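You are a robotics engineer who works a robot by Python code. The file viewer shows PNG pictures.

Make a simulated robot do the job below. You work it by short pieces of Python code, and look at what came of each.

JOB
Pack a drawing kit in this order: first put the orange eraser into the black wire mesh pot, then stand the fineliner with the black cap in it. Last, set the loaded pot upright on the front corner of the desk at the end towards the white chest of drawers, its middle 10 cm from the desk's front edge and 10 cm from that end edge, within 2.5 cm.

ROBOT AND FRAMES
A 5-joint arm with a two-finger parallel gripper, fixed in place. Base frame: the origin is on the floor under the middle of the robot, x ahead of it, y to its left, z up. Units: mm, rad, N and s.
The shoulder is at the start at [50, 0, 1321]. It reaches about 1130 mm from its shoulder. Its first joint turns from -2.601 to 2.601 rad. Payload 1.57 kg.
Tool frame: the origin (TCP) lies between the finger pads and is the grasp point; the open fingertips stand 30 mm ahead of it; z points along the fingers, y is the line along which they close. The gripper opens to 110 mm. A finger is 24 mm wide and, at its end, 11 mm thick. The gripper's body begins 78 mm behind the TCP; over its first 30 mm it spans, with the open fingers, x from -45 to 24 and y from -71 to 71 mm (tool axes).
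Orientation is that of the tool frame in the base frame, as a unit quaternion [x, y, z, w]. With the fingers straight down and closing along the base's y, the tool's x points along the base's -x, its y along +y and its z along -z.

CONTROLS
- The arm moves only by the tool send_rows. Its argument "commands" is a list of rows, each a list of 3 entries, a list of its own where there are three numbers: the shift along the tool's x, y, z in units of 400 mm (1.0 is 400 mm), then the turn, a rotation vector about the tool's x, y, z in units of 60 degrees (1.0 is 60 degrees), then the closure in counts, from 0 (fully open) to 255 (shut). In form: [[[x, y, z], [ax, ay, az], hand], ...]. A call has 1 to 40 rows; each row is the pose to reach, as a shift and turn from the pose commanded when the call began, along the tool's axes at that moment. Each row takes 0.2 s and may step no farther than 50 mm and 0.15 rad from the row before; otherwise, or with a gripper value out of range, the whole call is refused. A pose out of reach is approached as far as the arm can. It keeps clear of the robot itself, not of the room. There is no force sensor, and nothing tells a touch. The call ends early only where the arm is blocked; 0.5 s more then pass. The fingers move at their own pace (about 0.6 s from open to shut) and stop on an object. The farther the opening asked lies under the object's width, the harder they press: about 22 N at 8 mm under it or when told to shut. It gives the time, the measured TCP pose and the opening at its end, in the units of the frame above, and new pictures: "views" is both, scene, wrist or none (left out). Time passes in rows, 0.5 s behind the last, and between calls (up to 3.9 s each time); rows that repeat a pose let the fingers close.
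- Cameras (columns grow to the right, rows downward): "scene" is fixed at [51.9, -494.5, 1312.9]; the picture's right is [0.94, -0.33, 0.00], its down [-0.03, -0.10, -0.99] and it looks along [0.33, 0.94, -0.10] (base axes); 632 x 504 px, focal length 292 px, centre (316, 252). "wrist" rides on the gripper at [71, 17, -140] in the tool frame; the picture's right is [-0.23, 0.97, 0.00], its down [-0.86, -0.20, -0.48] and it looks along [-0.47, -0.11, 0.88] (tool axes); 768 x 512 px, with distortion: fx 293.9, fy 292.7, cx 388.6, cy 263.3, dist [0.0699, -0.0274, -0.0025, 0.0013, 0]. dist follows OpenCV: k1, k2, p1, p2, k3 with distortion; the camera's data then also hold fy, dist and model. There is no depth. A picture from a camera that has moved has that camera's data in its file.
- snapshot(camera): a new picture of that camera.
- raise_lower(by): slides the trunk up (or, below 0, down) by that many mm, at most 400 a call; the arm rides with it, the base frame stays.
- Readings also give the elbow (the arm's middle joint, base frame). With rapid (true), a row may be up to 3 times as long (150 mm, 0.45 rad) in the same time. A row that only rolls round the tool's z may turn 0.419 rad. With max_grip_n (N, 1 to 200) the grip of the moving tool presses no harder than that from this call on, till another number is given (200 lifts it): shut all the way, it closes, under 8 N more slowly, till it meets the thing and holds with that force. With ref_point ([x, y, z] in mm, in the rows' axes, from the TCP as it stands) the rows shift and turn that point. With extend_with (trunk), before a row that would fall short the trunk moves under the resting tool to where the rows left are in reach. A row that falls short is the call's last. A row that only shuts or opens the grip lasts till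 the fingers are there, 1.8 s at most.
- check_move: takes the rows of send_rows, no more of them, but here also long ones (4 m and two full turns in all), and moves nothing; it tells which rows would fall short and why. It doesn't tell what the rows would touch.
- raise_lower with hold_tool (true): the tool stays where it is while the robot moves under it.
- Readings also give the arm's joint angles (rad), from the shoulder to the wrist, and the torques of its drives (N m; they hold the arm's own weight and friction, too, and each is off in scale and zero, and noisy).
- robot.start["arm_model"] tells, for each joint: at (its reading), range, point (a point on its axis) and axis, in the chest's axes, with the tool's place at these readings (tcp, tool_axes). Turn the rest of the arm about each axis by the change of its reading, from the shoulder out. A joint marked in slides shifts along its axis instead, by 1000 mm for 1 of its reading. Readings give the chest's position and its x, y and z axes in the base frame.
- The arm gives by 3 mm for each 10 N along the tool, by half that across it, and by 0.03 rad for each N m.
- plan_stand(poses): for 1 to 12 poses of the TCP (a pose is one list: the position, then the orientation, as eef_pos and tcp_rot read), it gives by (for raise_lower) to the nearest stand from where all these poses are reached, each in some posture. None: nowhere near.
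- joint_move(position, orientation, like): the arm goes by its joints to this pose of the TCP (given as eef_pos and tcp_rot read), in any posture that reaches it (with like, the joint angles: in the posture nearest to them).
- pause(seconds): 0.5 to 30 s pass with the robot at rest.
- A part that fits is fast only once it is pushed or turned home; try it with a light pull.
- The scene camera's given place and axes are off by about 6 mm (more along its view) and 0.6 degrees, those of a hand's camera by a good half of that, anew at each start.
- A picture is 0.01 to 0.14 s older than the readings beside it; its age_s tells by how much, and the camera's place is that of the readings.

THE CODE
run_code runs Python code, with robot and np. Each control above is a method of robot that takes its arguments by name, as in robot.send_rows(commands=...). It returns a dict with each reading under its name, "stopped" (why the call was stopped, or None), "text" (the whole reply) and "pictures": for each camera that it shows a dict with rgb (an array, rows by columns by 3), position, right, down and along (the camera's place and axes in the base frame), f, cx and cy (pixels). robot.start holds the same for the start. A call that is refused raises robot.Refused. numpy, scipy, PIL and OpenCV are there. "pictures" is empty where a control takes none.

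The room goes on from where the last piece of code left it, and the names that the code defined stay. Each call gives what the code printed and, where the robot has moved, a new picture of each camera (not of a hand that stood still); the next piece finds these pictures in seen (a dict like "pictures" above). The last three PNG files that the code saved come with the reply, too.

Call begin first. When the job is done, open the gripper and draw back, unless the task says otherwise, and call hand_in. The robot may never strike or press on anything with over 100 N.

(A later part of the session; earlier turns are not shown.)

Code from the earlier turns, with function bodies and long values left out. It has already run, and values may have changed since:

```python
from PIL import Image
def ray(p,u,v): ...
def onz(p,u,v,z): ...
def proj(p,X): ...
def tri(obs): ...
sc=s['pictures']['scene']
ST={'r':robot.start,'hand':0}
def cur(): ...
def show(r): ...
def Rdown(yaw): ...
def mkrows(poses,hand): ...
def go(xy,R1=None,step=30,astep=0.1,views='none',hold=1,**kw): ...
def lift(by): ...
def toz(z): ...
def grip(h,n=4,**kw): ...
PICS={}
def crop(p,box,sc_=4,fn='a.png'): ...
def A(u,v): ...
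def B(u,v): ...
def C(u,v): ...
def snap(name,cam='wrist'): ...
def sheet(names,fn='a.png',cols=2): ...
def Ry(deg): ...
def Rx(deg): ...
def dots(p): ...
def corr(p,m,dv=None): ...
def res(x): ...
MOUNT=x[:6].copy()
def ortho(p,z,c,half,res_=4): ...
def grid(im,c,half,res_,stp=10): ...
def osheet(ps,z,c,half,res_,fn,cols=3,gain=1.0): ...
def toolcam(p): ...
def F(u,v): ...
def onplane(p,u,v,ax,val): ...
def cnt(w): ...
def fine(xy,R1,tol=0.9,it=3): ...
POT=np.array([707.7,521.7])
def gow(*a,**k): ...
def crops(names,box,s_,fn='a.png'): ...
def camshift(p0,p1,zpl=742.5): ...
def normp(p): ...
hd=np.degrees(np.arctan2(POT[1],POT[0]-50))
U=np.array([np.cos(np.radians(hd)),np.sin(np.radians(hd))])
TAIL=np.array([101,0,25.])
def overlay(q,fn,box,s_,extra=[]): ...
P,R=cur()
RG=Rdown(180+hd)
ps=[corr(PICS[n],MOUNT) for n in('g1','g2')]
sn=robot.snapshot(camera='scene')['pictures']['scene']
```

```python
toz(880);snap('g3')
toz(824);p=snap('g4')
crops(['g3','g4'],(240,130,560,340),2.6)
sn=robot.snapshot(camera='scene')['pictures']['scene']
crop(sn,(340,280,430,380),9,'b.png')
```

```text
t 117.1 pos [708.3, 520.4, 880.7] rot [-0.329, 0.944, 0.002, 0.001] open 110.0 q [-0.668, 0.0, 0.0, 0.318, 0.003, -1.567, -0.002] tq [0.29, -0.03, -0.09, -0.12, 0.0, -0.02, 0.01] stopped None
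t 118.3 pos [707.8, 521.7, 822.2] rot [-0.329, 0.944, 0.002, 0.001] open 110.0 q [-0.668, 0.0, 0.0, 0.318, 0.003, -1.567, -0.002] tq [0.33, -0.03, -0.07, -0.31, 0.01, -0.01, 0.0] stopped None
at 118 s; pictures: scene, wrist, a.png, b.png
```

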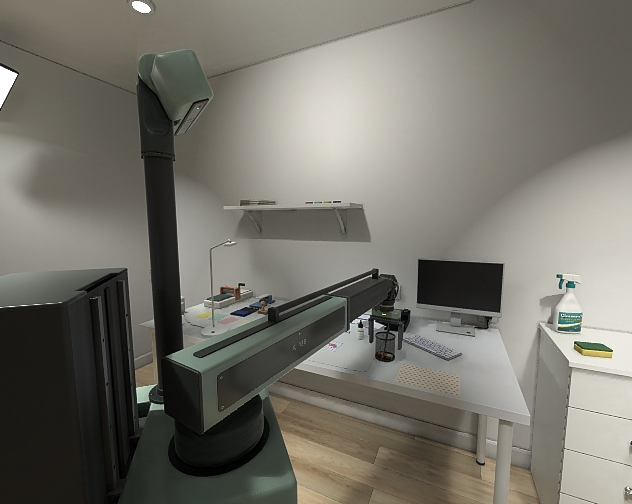

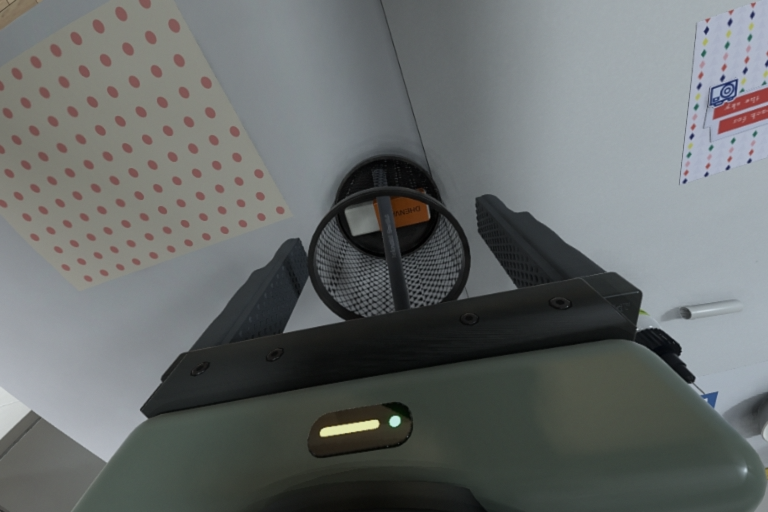

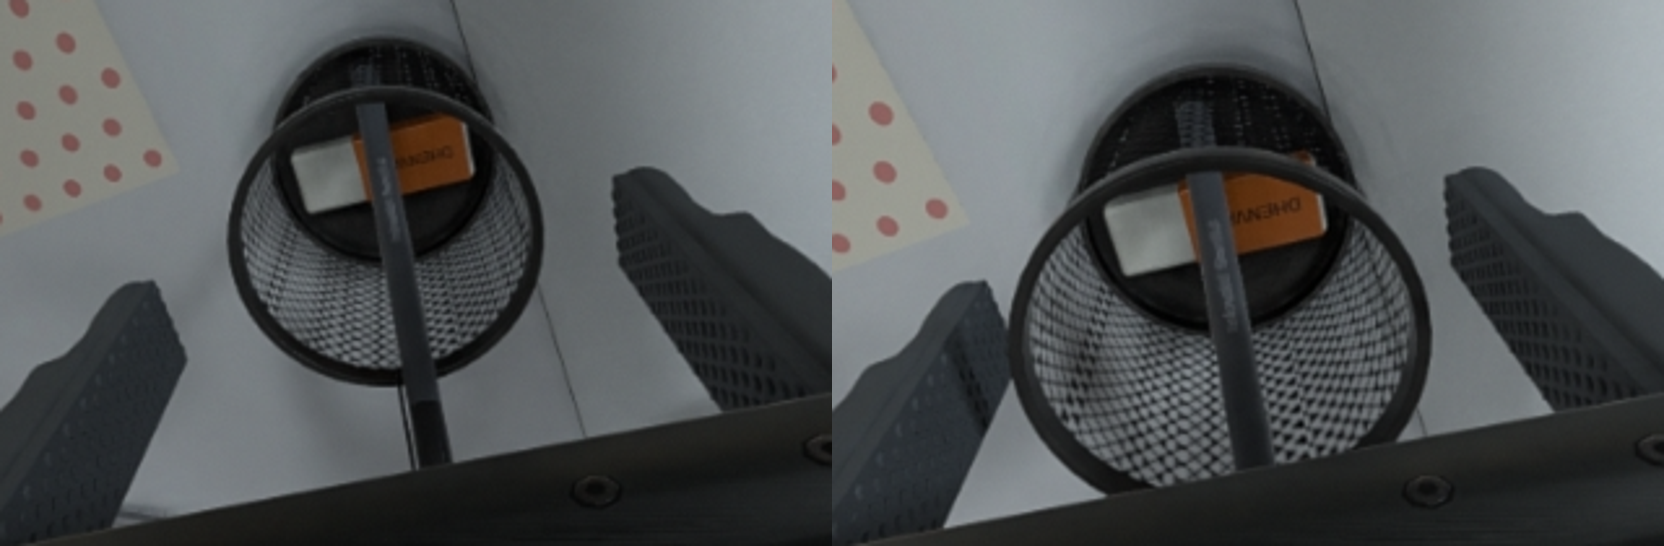

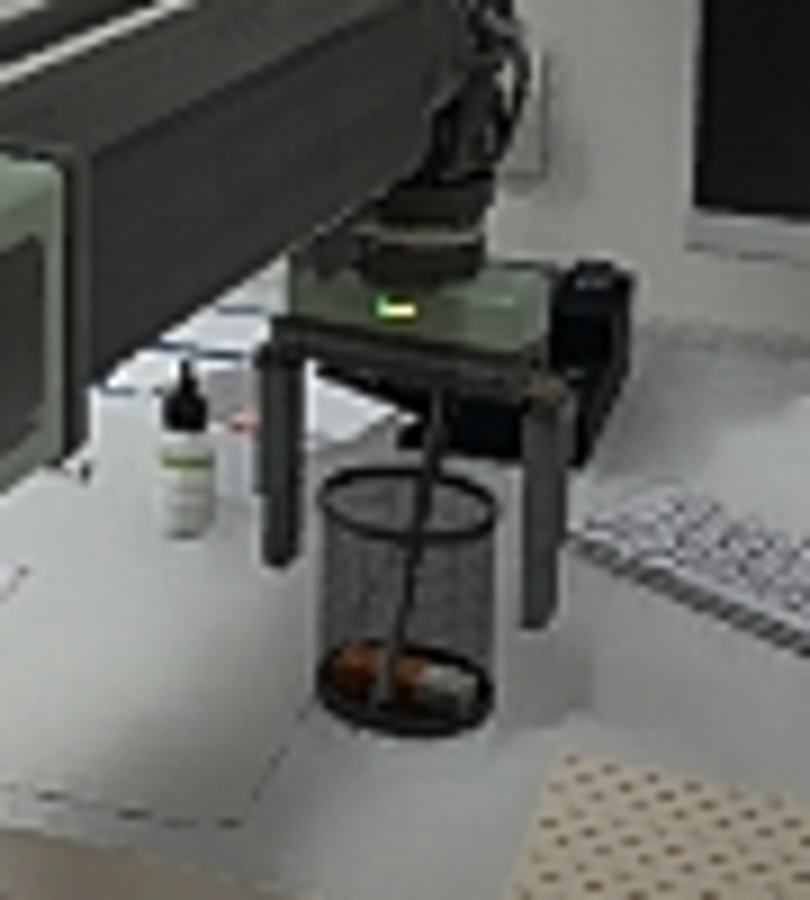

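```python
r=grip(255,n=8,max_grip_n=12);snap('g5');print(r['chest position'])
r=lift(15);snap('g6');print(r['chest position'])
r=lift(30);snap('g7');print(r['chest position'])
crops(['g5','g6','g7'],(270,130,510,340),2.4)
sn=robot.snapshot(camera='scene')['pictures']['scene']
crop(sn,(340,280,430,380),9,'b.png')
```

```text
t 121.7 pos [705.9, 521.9, 822.9] rot [-0.329, 0.944, 0.001, 0.0] open 79.5 q [-0.668, 0.0, 0.0, 0.318, 0.003, -1.569, -0.002] tq [0.01, -0.01, -0.07, 0.12, 0.04, 0.01, 0.0] stopped None
[0.2, -0.3, 1061.5]
t 122.5 pos [708.2, 520.7, 839.2] rot [-0.329, 0.944, 0.001, 0.0] open 79.5 q [-0.668, 0.0, 0.0, 0.318, 0.003, -1.569, -0.002] tq [0.13, -0.03, -0.09, -0.34, 0.01, 0.0, 0.01] stopped None
[0.2, 0.7, 1076.8]
t 123.5 pos [706.7, 522.1, 867.9] rot [-0.329, 0.944, 0.001, 0.0] open 79.5 q [-0.668, 0.0, 0.0, 0.318, 0.003, -1.569, -0.002] tq [0.4, -0.04, -0.08, -0.08, 0.04, 0.06, -0.01] stopped None
[1.1, 1.2, 1106.6]
at 124 s; pictures: scene, wrist, a.png, b.png
```

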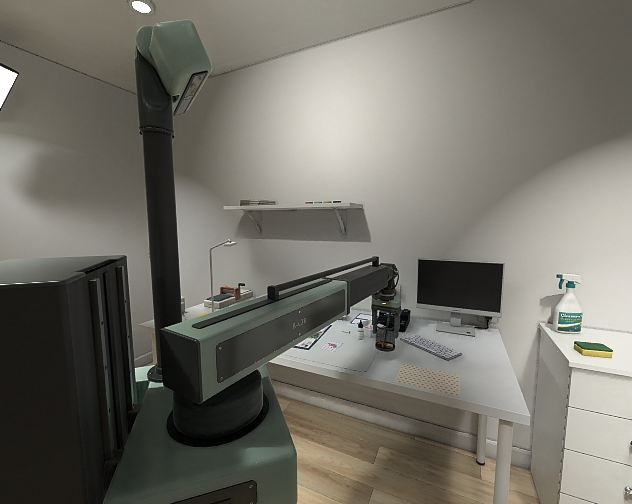

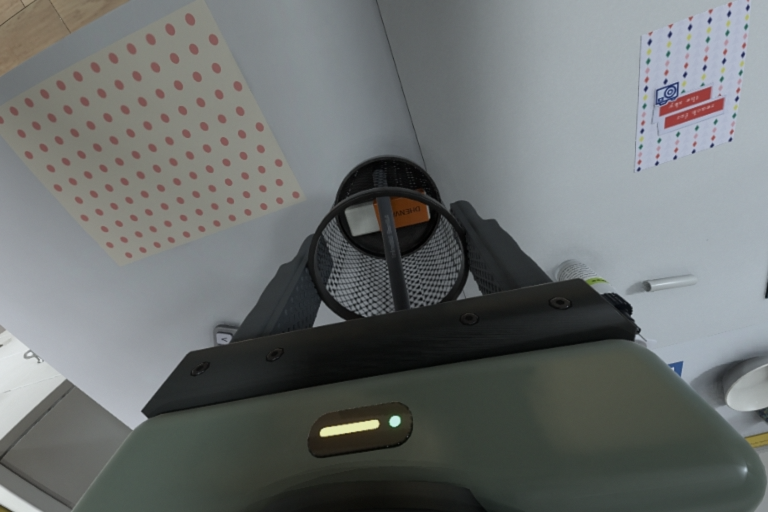

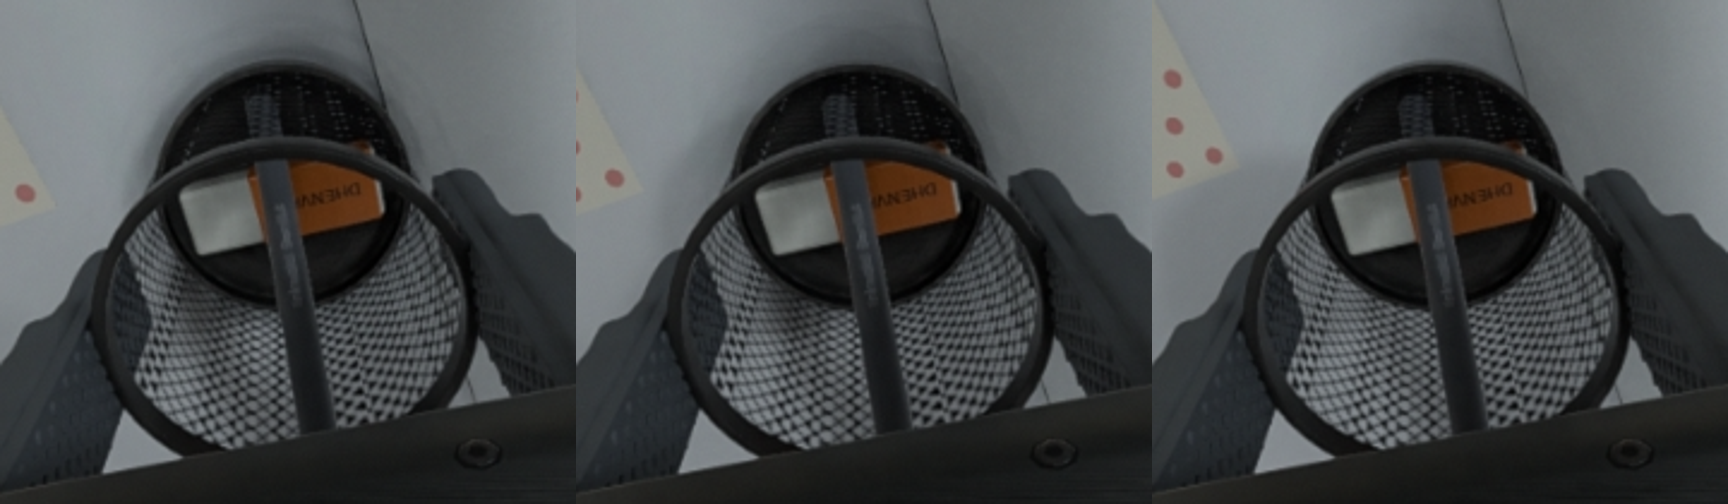

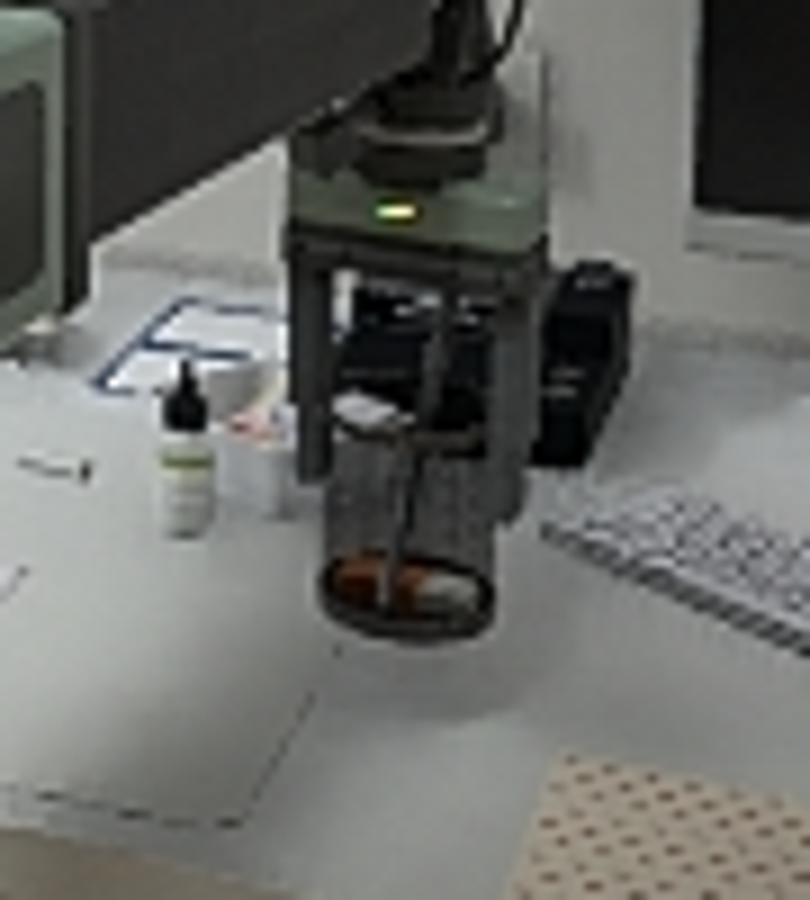

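```python
CORN=np.array([909.,63.]);EF=np.array([-0.717,0.697]);EE=np.array([0.697,0.717])
GOAL=CORN+100*EF+100*EE;print(GOAL)
gow(GOAL,RG,step=11,hold=2)
p=snap('g8');q=corr(p,MOUNT)
osheet([q],741,(900,170),140,3.5,'a.png',cols=1)
```

```text
[907.  204.4]
t 131.0 pos [906.3, 202.8, 869.1] rot [-0.329, 0.944, 0.001, 0.0] open 79.5 q [-0.23, 0.0, 0.0, 0.361, 0.005, -1.571, -0.44] tq [0.34, -0.04, -0.07, -0.14, -0.04, 0.07, 0.01] stopped None
at 131 s; pictures: scene, wrist, a.png
```

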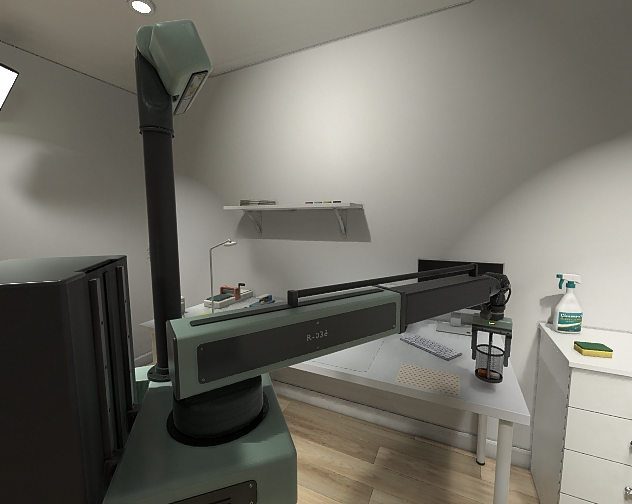

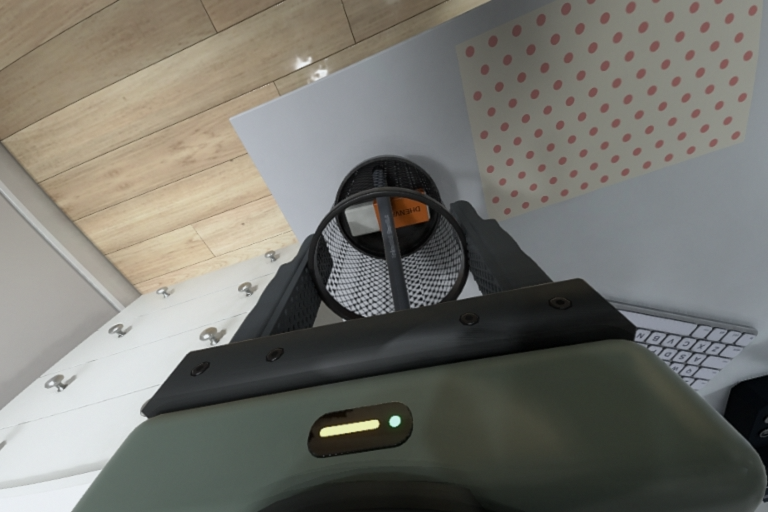

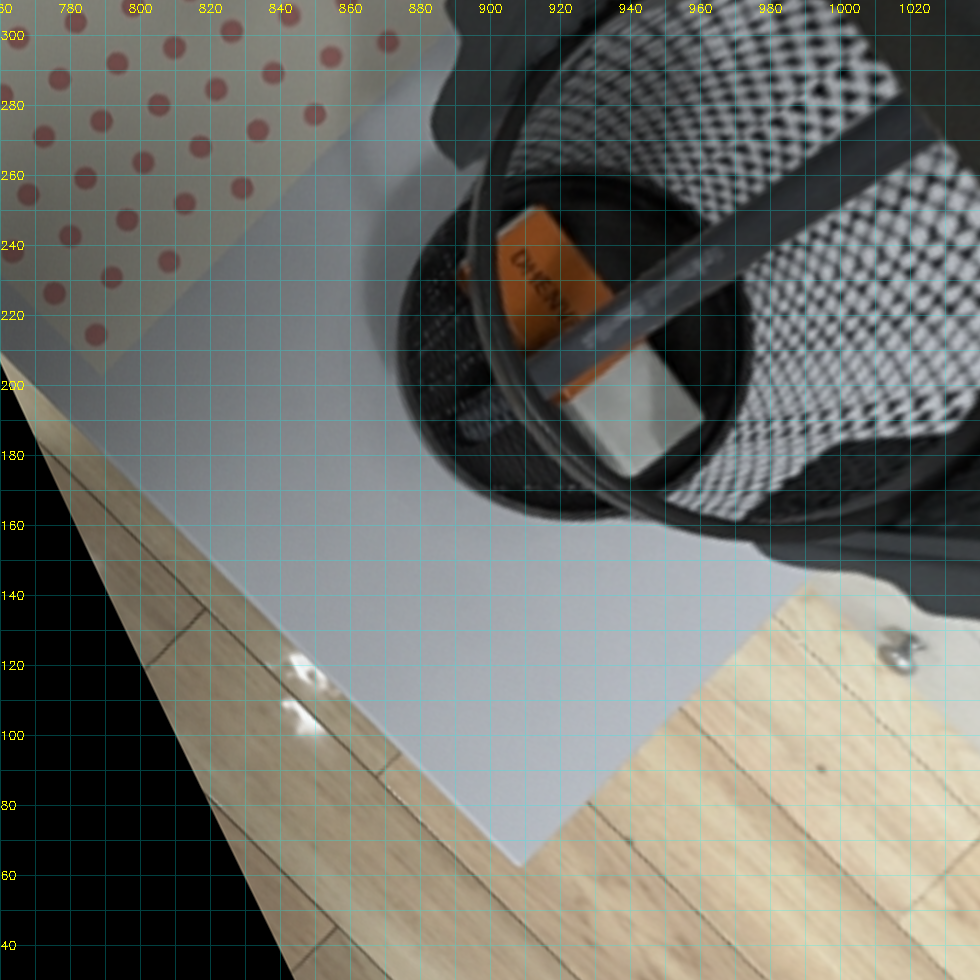

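```python
r=lift(-39);print(r['chest position']);snap('g9')
r=lift(-4);print(r['chest position']);snap('g10')
r=lift(-2.5);print(r['chest position']);snap('g11')
crops(['g9','g10','g11'],(270,130,510,340),2.4)
```

```text
t 132.1 pos [907.4, 203.2, 830.0] rot [-0.329, 0.944, 0.001, 0.0] open 79.5 q [-0.232, 0.0, 0.0, 0.361, 0.003, -1.571, -0.44] tq [0.44, -0.02, -0.07, -0.05, 0.01, 0.02, 0.0] stopped None
[0.5, 0.1, 1068.0]
t 132.7 pos [909.0, 203.2, 824.9] rot [-0.329, 0.944, 0.001, 0.0] open 79.5 q [-0.23, 0.0, 0.0, 0.361, 0.005, -1.571, -0.44] tq [0.14, -0.03, -0.07, 0.21, 0.0, -0.04, 0.02] stopped None
[1.1, -0.1, 1064.7]
t 133.4 pos [906.3, 202.1, 823.0] rot [-0.329, 0.944, 0.002, 0.001] open 79.5 q [-0.232, 0.0, 0.0, 0.361, 0.005, -1.571, -0.438] tq [0.84, -0.02, -0.08, -0.09, -0.14, -0.08, 0.02] stopped None
[-0.4, 0.6, 1060.9]
at 133 s; pictures: scene, wrist, a.png
```

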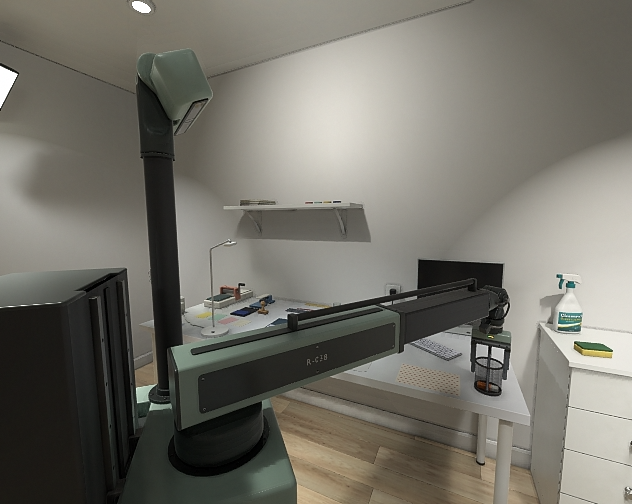

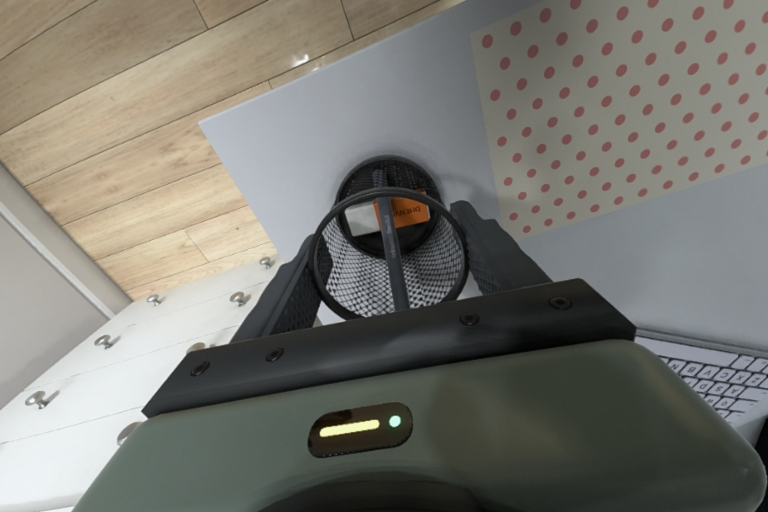

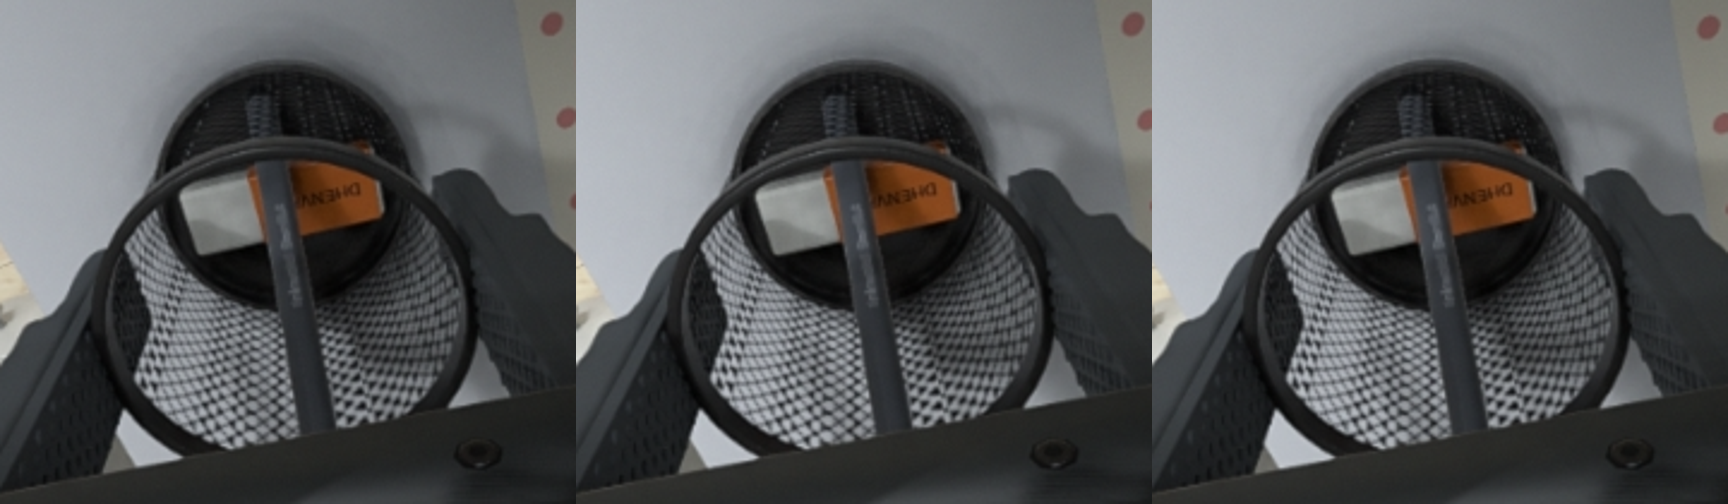

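```python
grip(cnt(90),n=4)
grip(0,n=4);snap('g12')
lift(60)
toz(990);p=snap('g13');q=corr(p,MOUNT)
gow(GOAL+np.array([-30,30]),Rdown(185));p2=snap('g14');q2=corr(p2,MOUNT)
osheet([q,q2],741,(900,170),130,3,'a.png',cols=2)
osheet([q,q2],839,(907,204),70,5,'b.png',cols=2,gain=1.3)
```

```text
t 134.7 pos [907.3, 201.8, 823.9] rot [-0.328, 0.945, 0.0, 0.001] open 90.4 q [-0.232, 0.0, 0.0, 0.36, 0.002, -1.567, -0.44] tq [0.1, -0.01, -0.08, 0.05, 0.0, -0.03, 0.01] stopped None
t 136.1 pos [907.4, 201.8, 824.0] rot [-0.328, 0.945, 0.0, 0.001] open 109.5 q [-0.232, 0.0, 0.0, 0.36, 0.002, -1.567, -0.44] tq [0.05, -0.01, -0.07, -0.07, -0.02, -0.02, 0.01] stopped None
t 137.4 pos [907.6, 202.1, 881.1] rot [-0.328, 0.945, 0.0, 0.001] open 109.5 q [-0.232, 0.0, 0.0, 0.361, 0.002, -1.569, -0.438] tq [-0.01, 0.0, -0.07, -0.31, 0.0, -0.03, 0.01] stopped None
t 139.2 pos [907.4, 203.4, 991.4] rot [-0.328, 0.945, 0.0, 0.001] open 109.5 q [-0.232, 0.0, 0.0, 0.361, 0.002, -1.569, -0.438] tq [0.12, -0.02, -0.08, 0.02, 0.0, -0.04, 0.01] stopped None
t 140.7 pos [877.4, 234.2, 992.0] rot [-0.044, 0.999, 0.0, -0.001] open 109.5 q [-0.276, 0.0, 0.0, 0.34, 0.0, -1.573, 0.188] tq [0.26, -0.04, -0.06, -0.1, 0.08, -0.11, 0.02] stopped None
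at 141 s; pictures: scene, wrist, a.png, b.png
```

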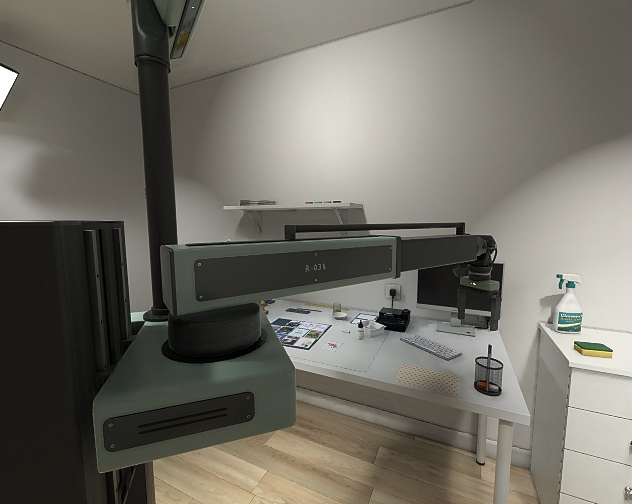

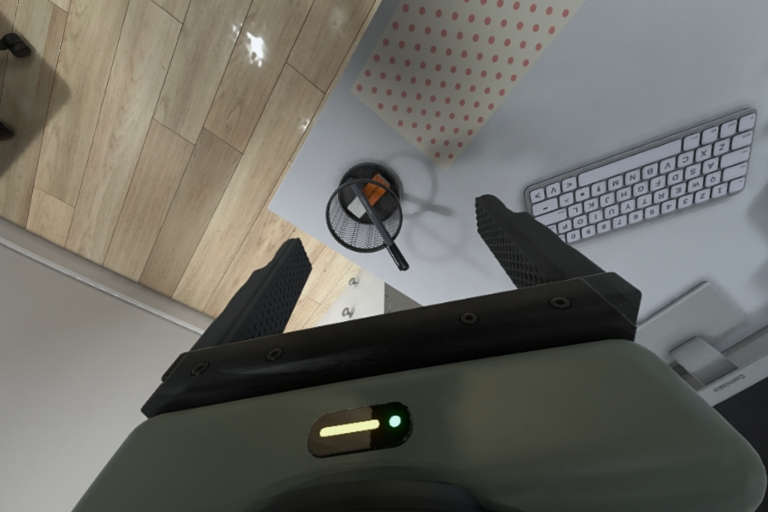

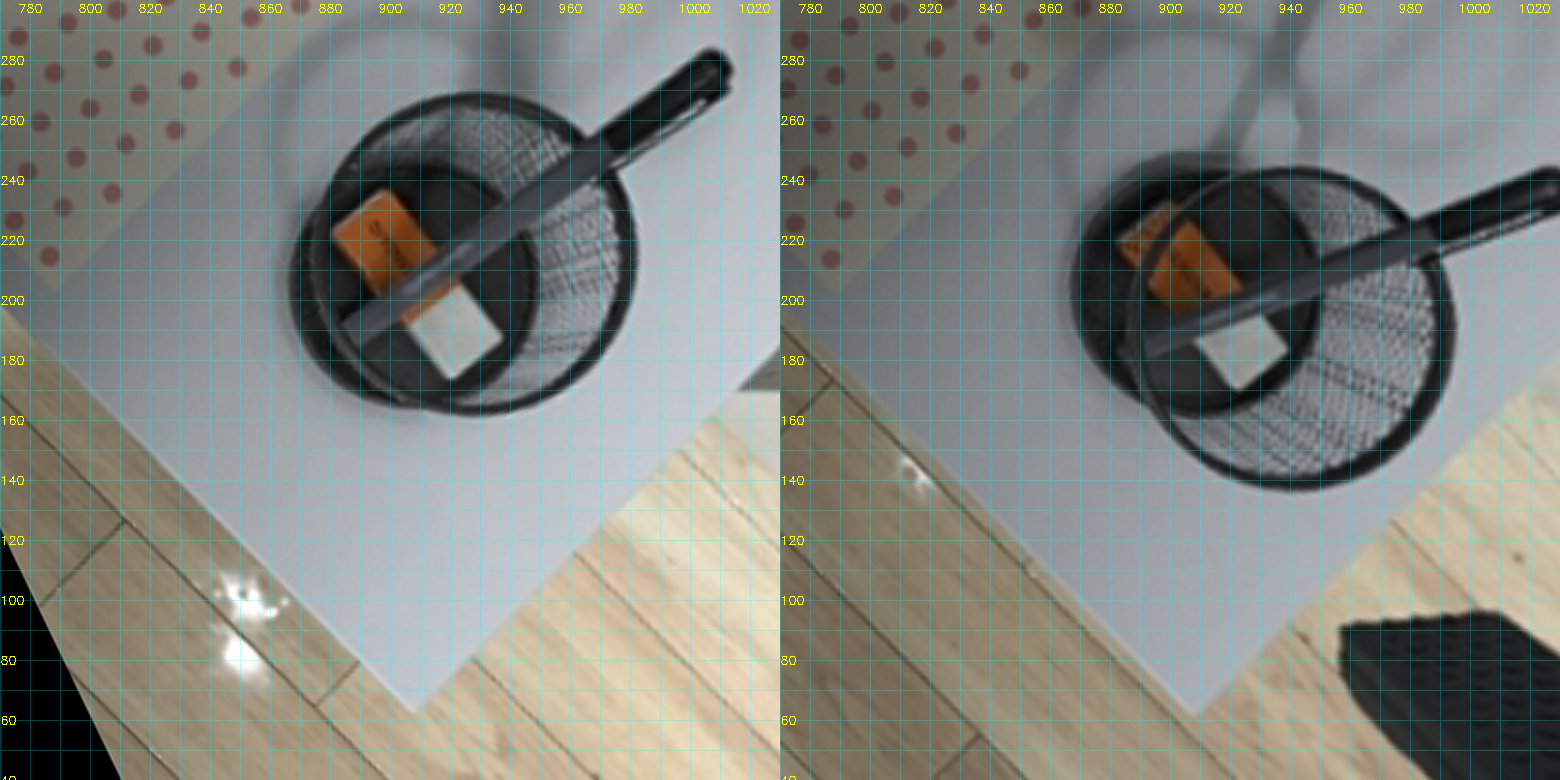

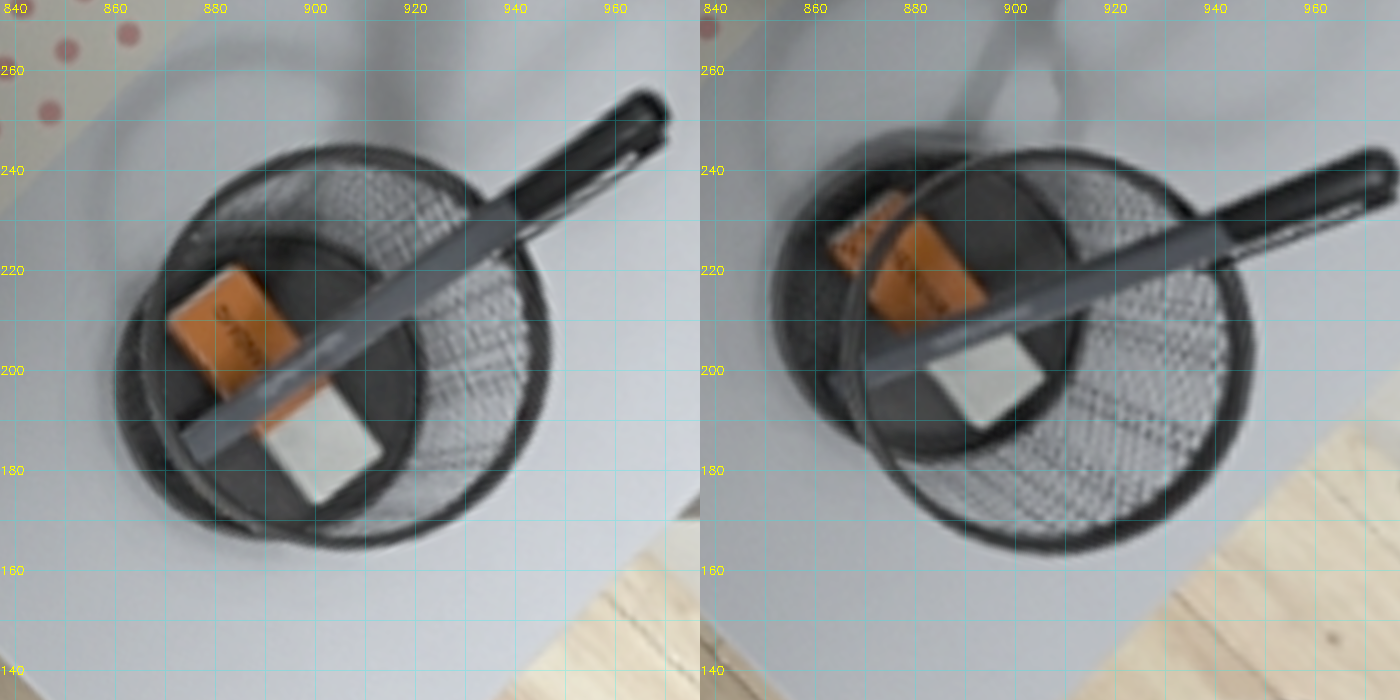

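```python
toz(1082)
gow((600,400),Rdown(180))
gow((244.7,536.6),Rdown(180))
robot.pause(seconds=2)
sn=robot.snapshot(camera='scene')['pictures']['scene']
ims=[np.array(Image.fromarray(x['rgb']).crop((280,250,632,440)).resize((1408,760),Image.BICUBIC)) for x in (sc,sn)]
Image.fromarray(np.vstack(ims)).save('a.png')
```

```text
t 142.2 pos [877.0, 234.4, 1080.4] rot [-0.045, 0.999, 0.0, -0.002] open 109.5 q [-0.276, 0.0, 0.0, 0.34, 0.002, -1.573, 0.185] tq [0.37, -0.02, -0.06, 0.06, 0.02, -0.05, 0.0] stopped None
t 145.1 pos [600.2, 400.2, 1082.5] rot [0.0, 1.0, -0.002, 0.003] open 109.5 q [-0.63, 0.0, 0.0, 0.159, -0.005, -1.569, 0.628] tq [0.62, -0.03, -0.09, 0.28, 0.09, -0.08, -0.03] stopped None
t 148.1 pos [244.4, 535.6, 1081.5] rot [0.0, 1.0, 0.001, 0.0] open 109.5 q [-1.222, 0.0, 0.0, 0.049, 0.0, -1.567, 1.222] tq [0.2, -0.01, -0.06, -0.31, 0.1, 0.01, -0.03] stopped None
at 150 s; pictures: scene, wrist, a.png
```

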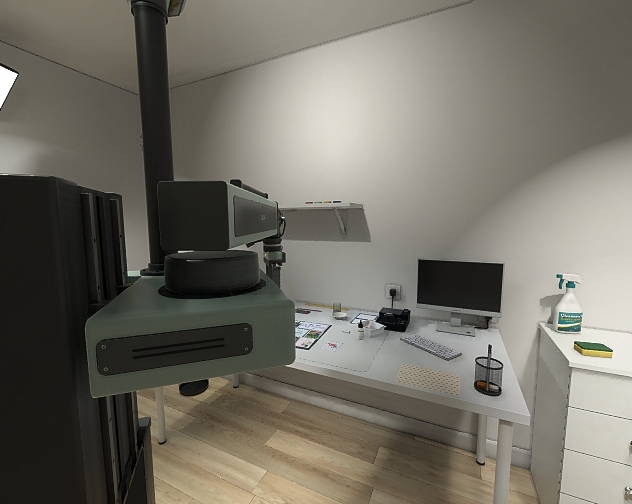

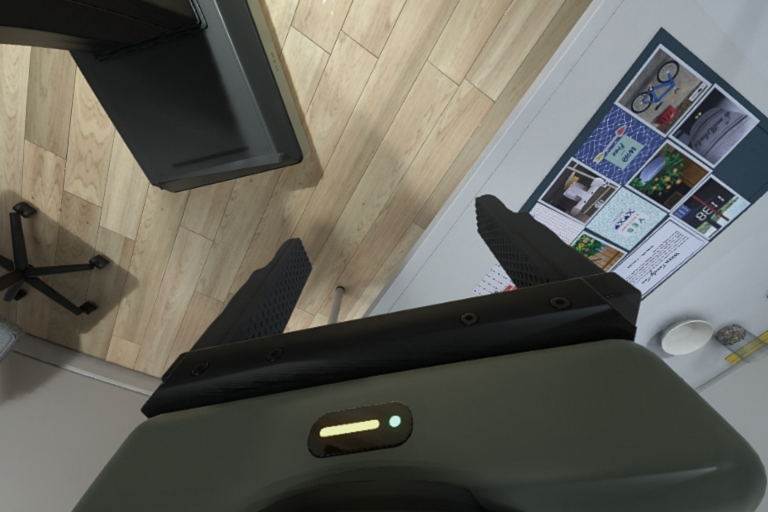

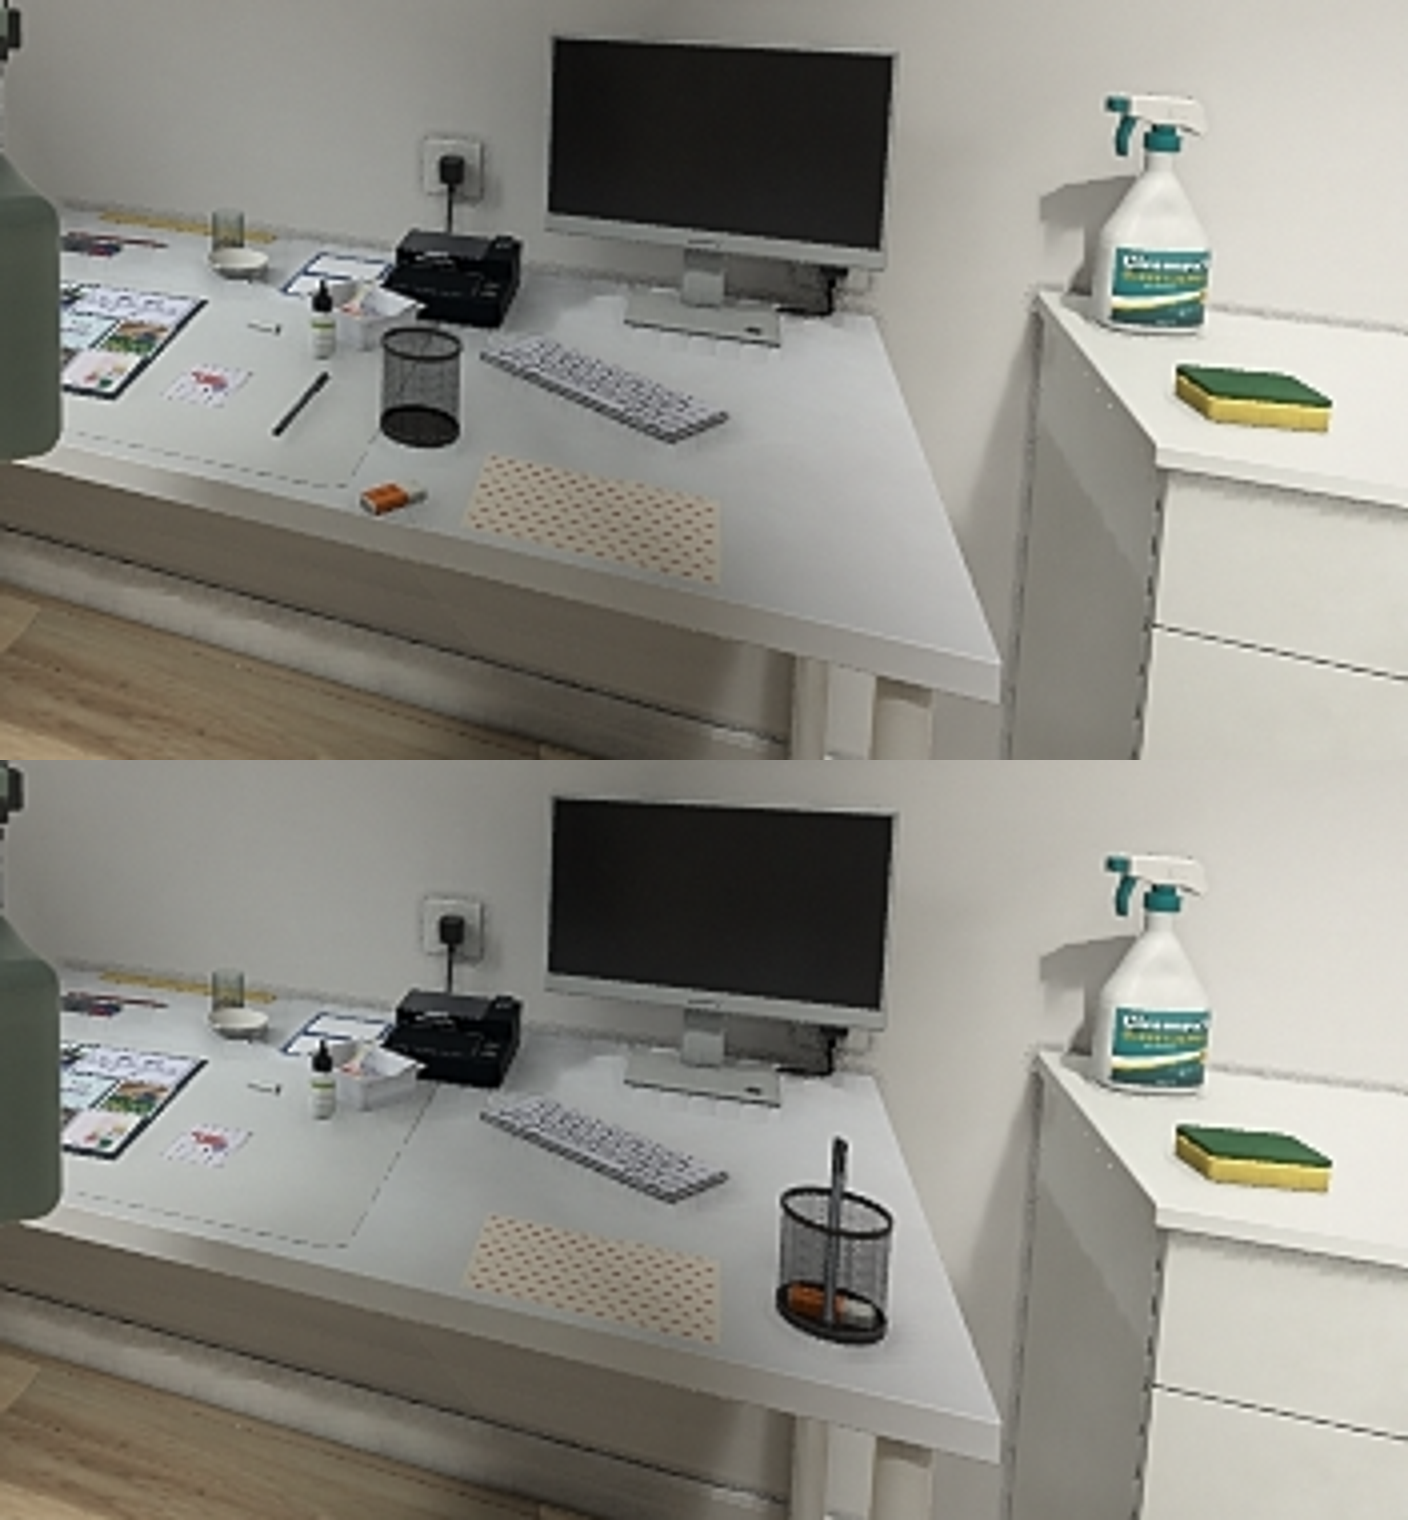

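Request:
hand_in()

```text
Handed in.
```

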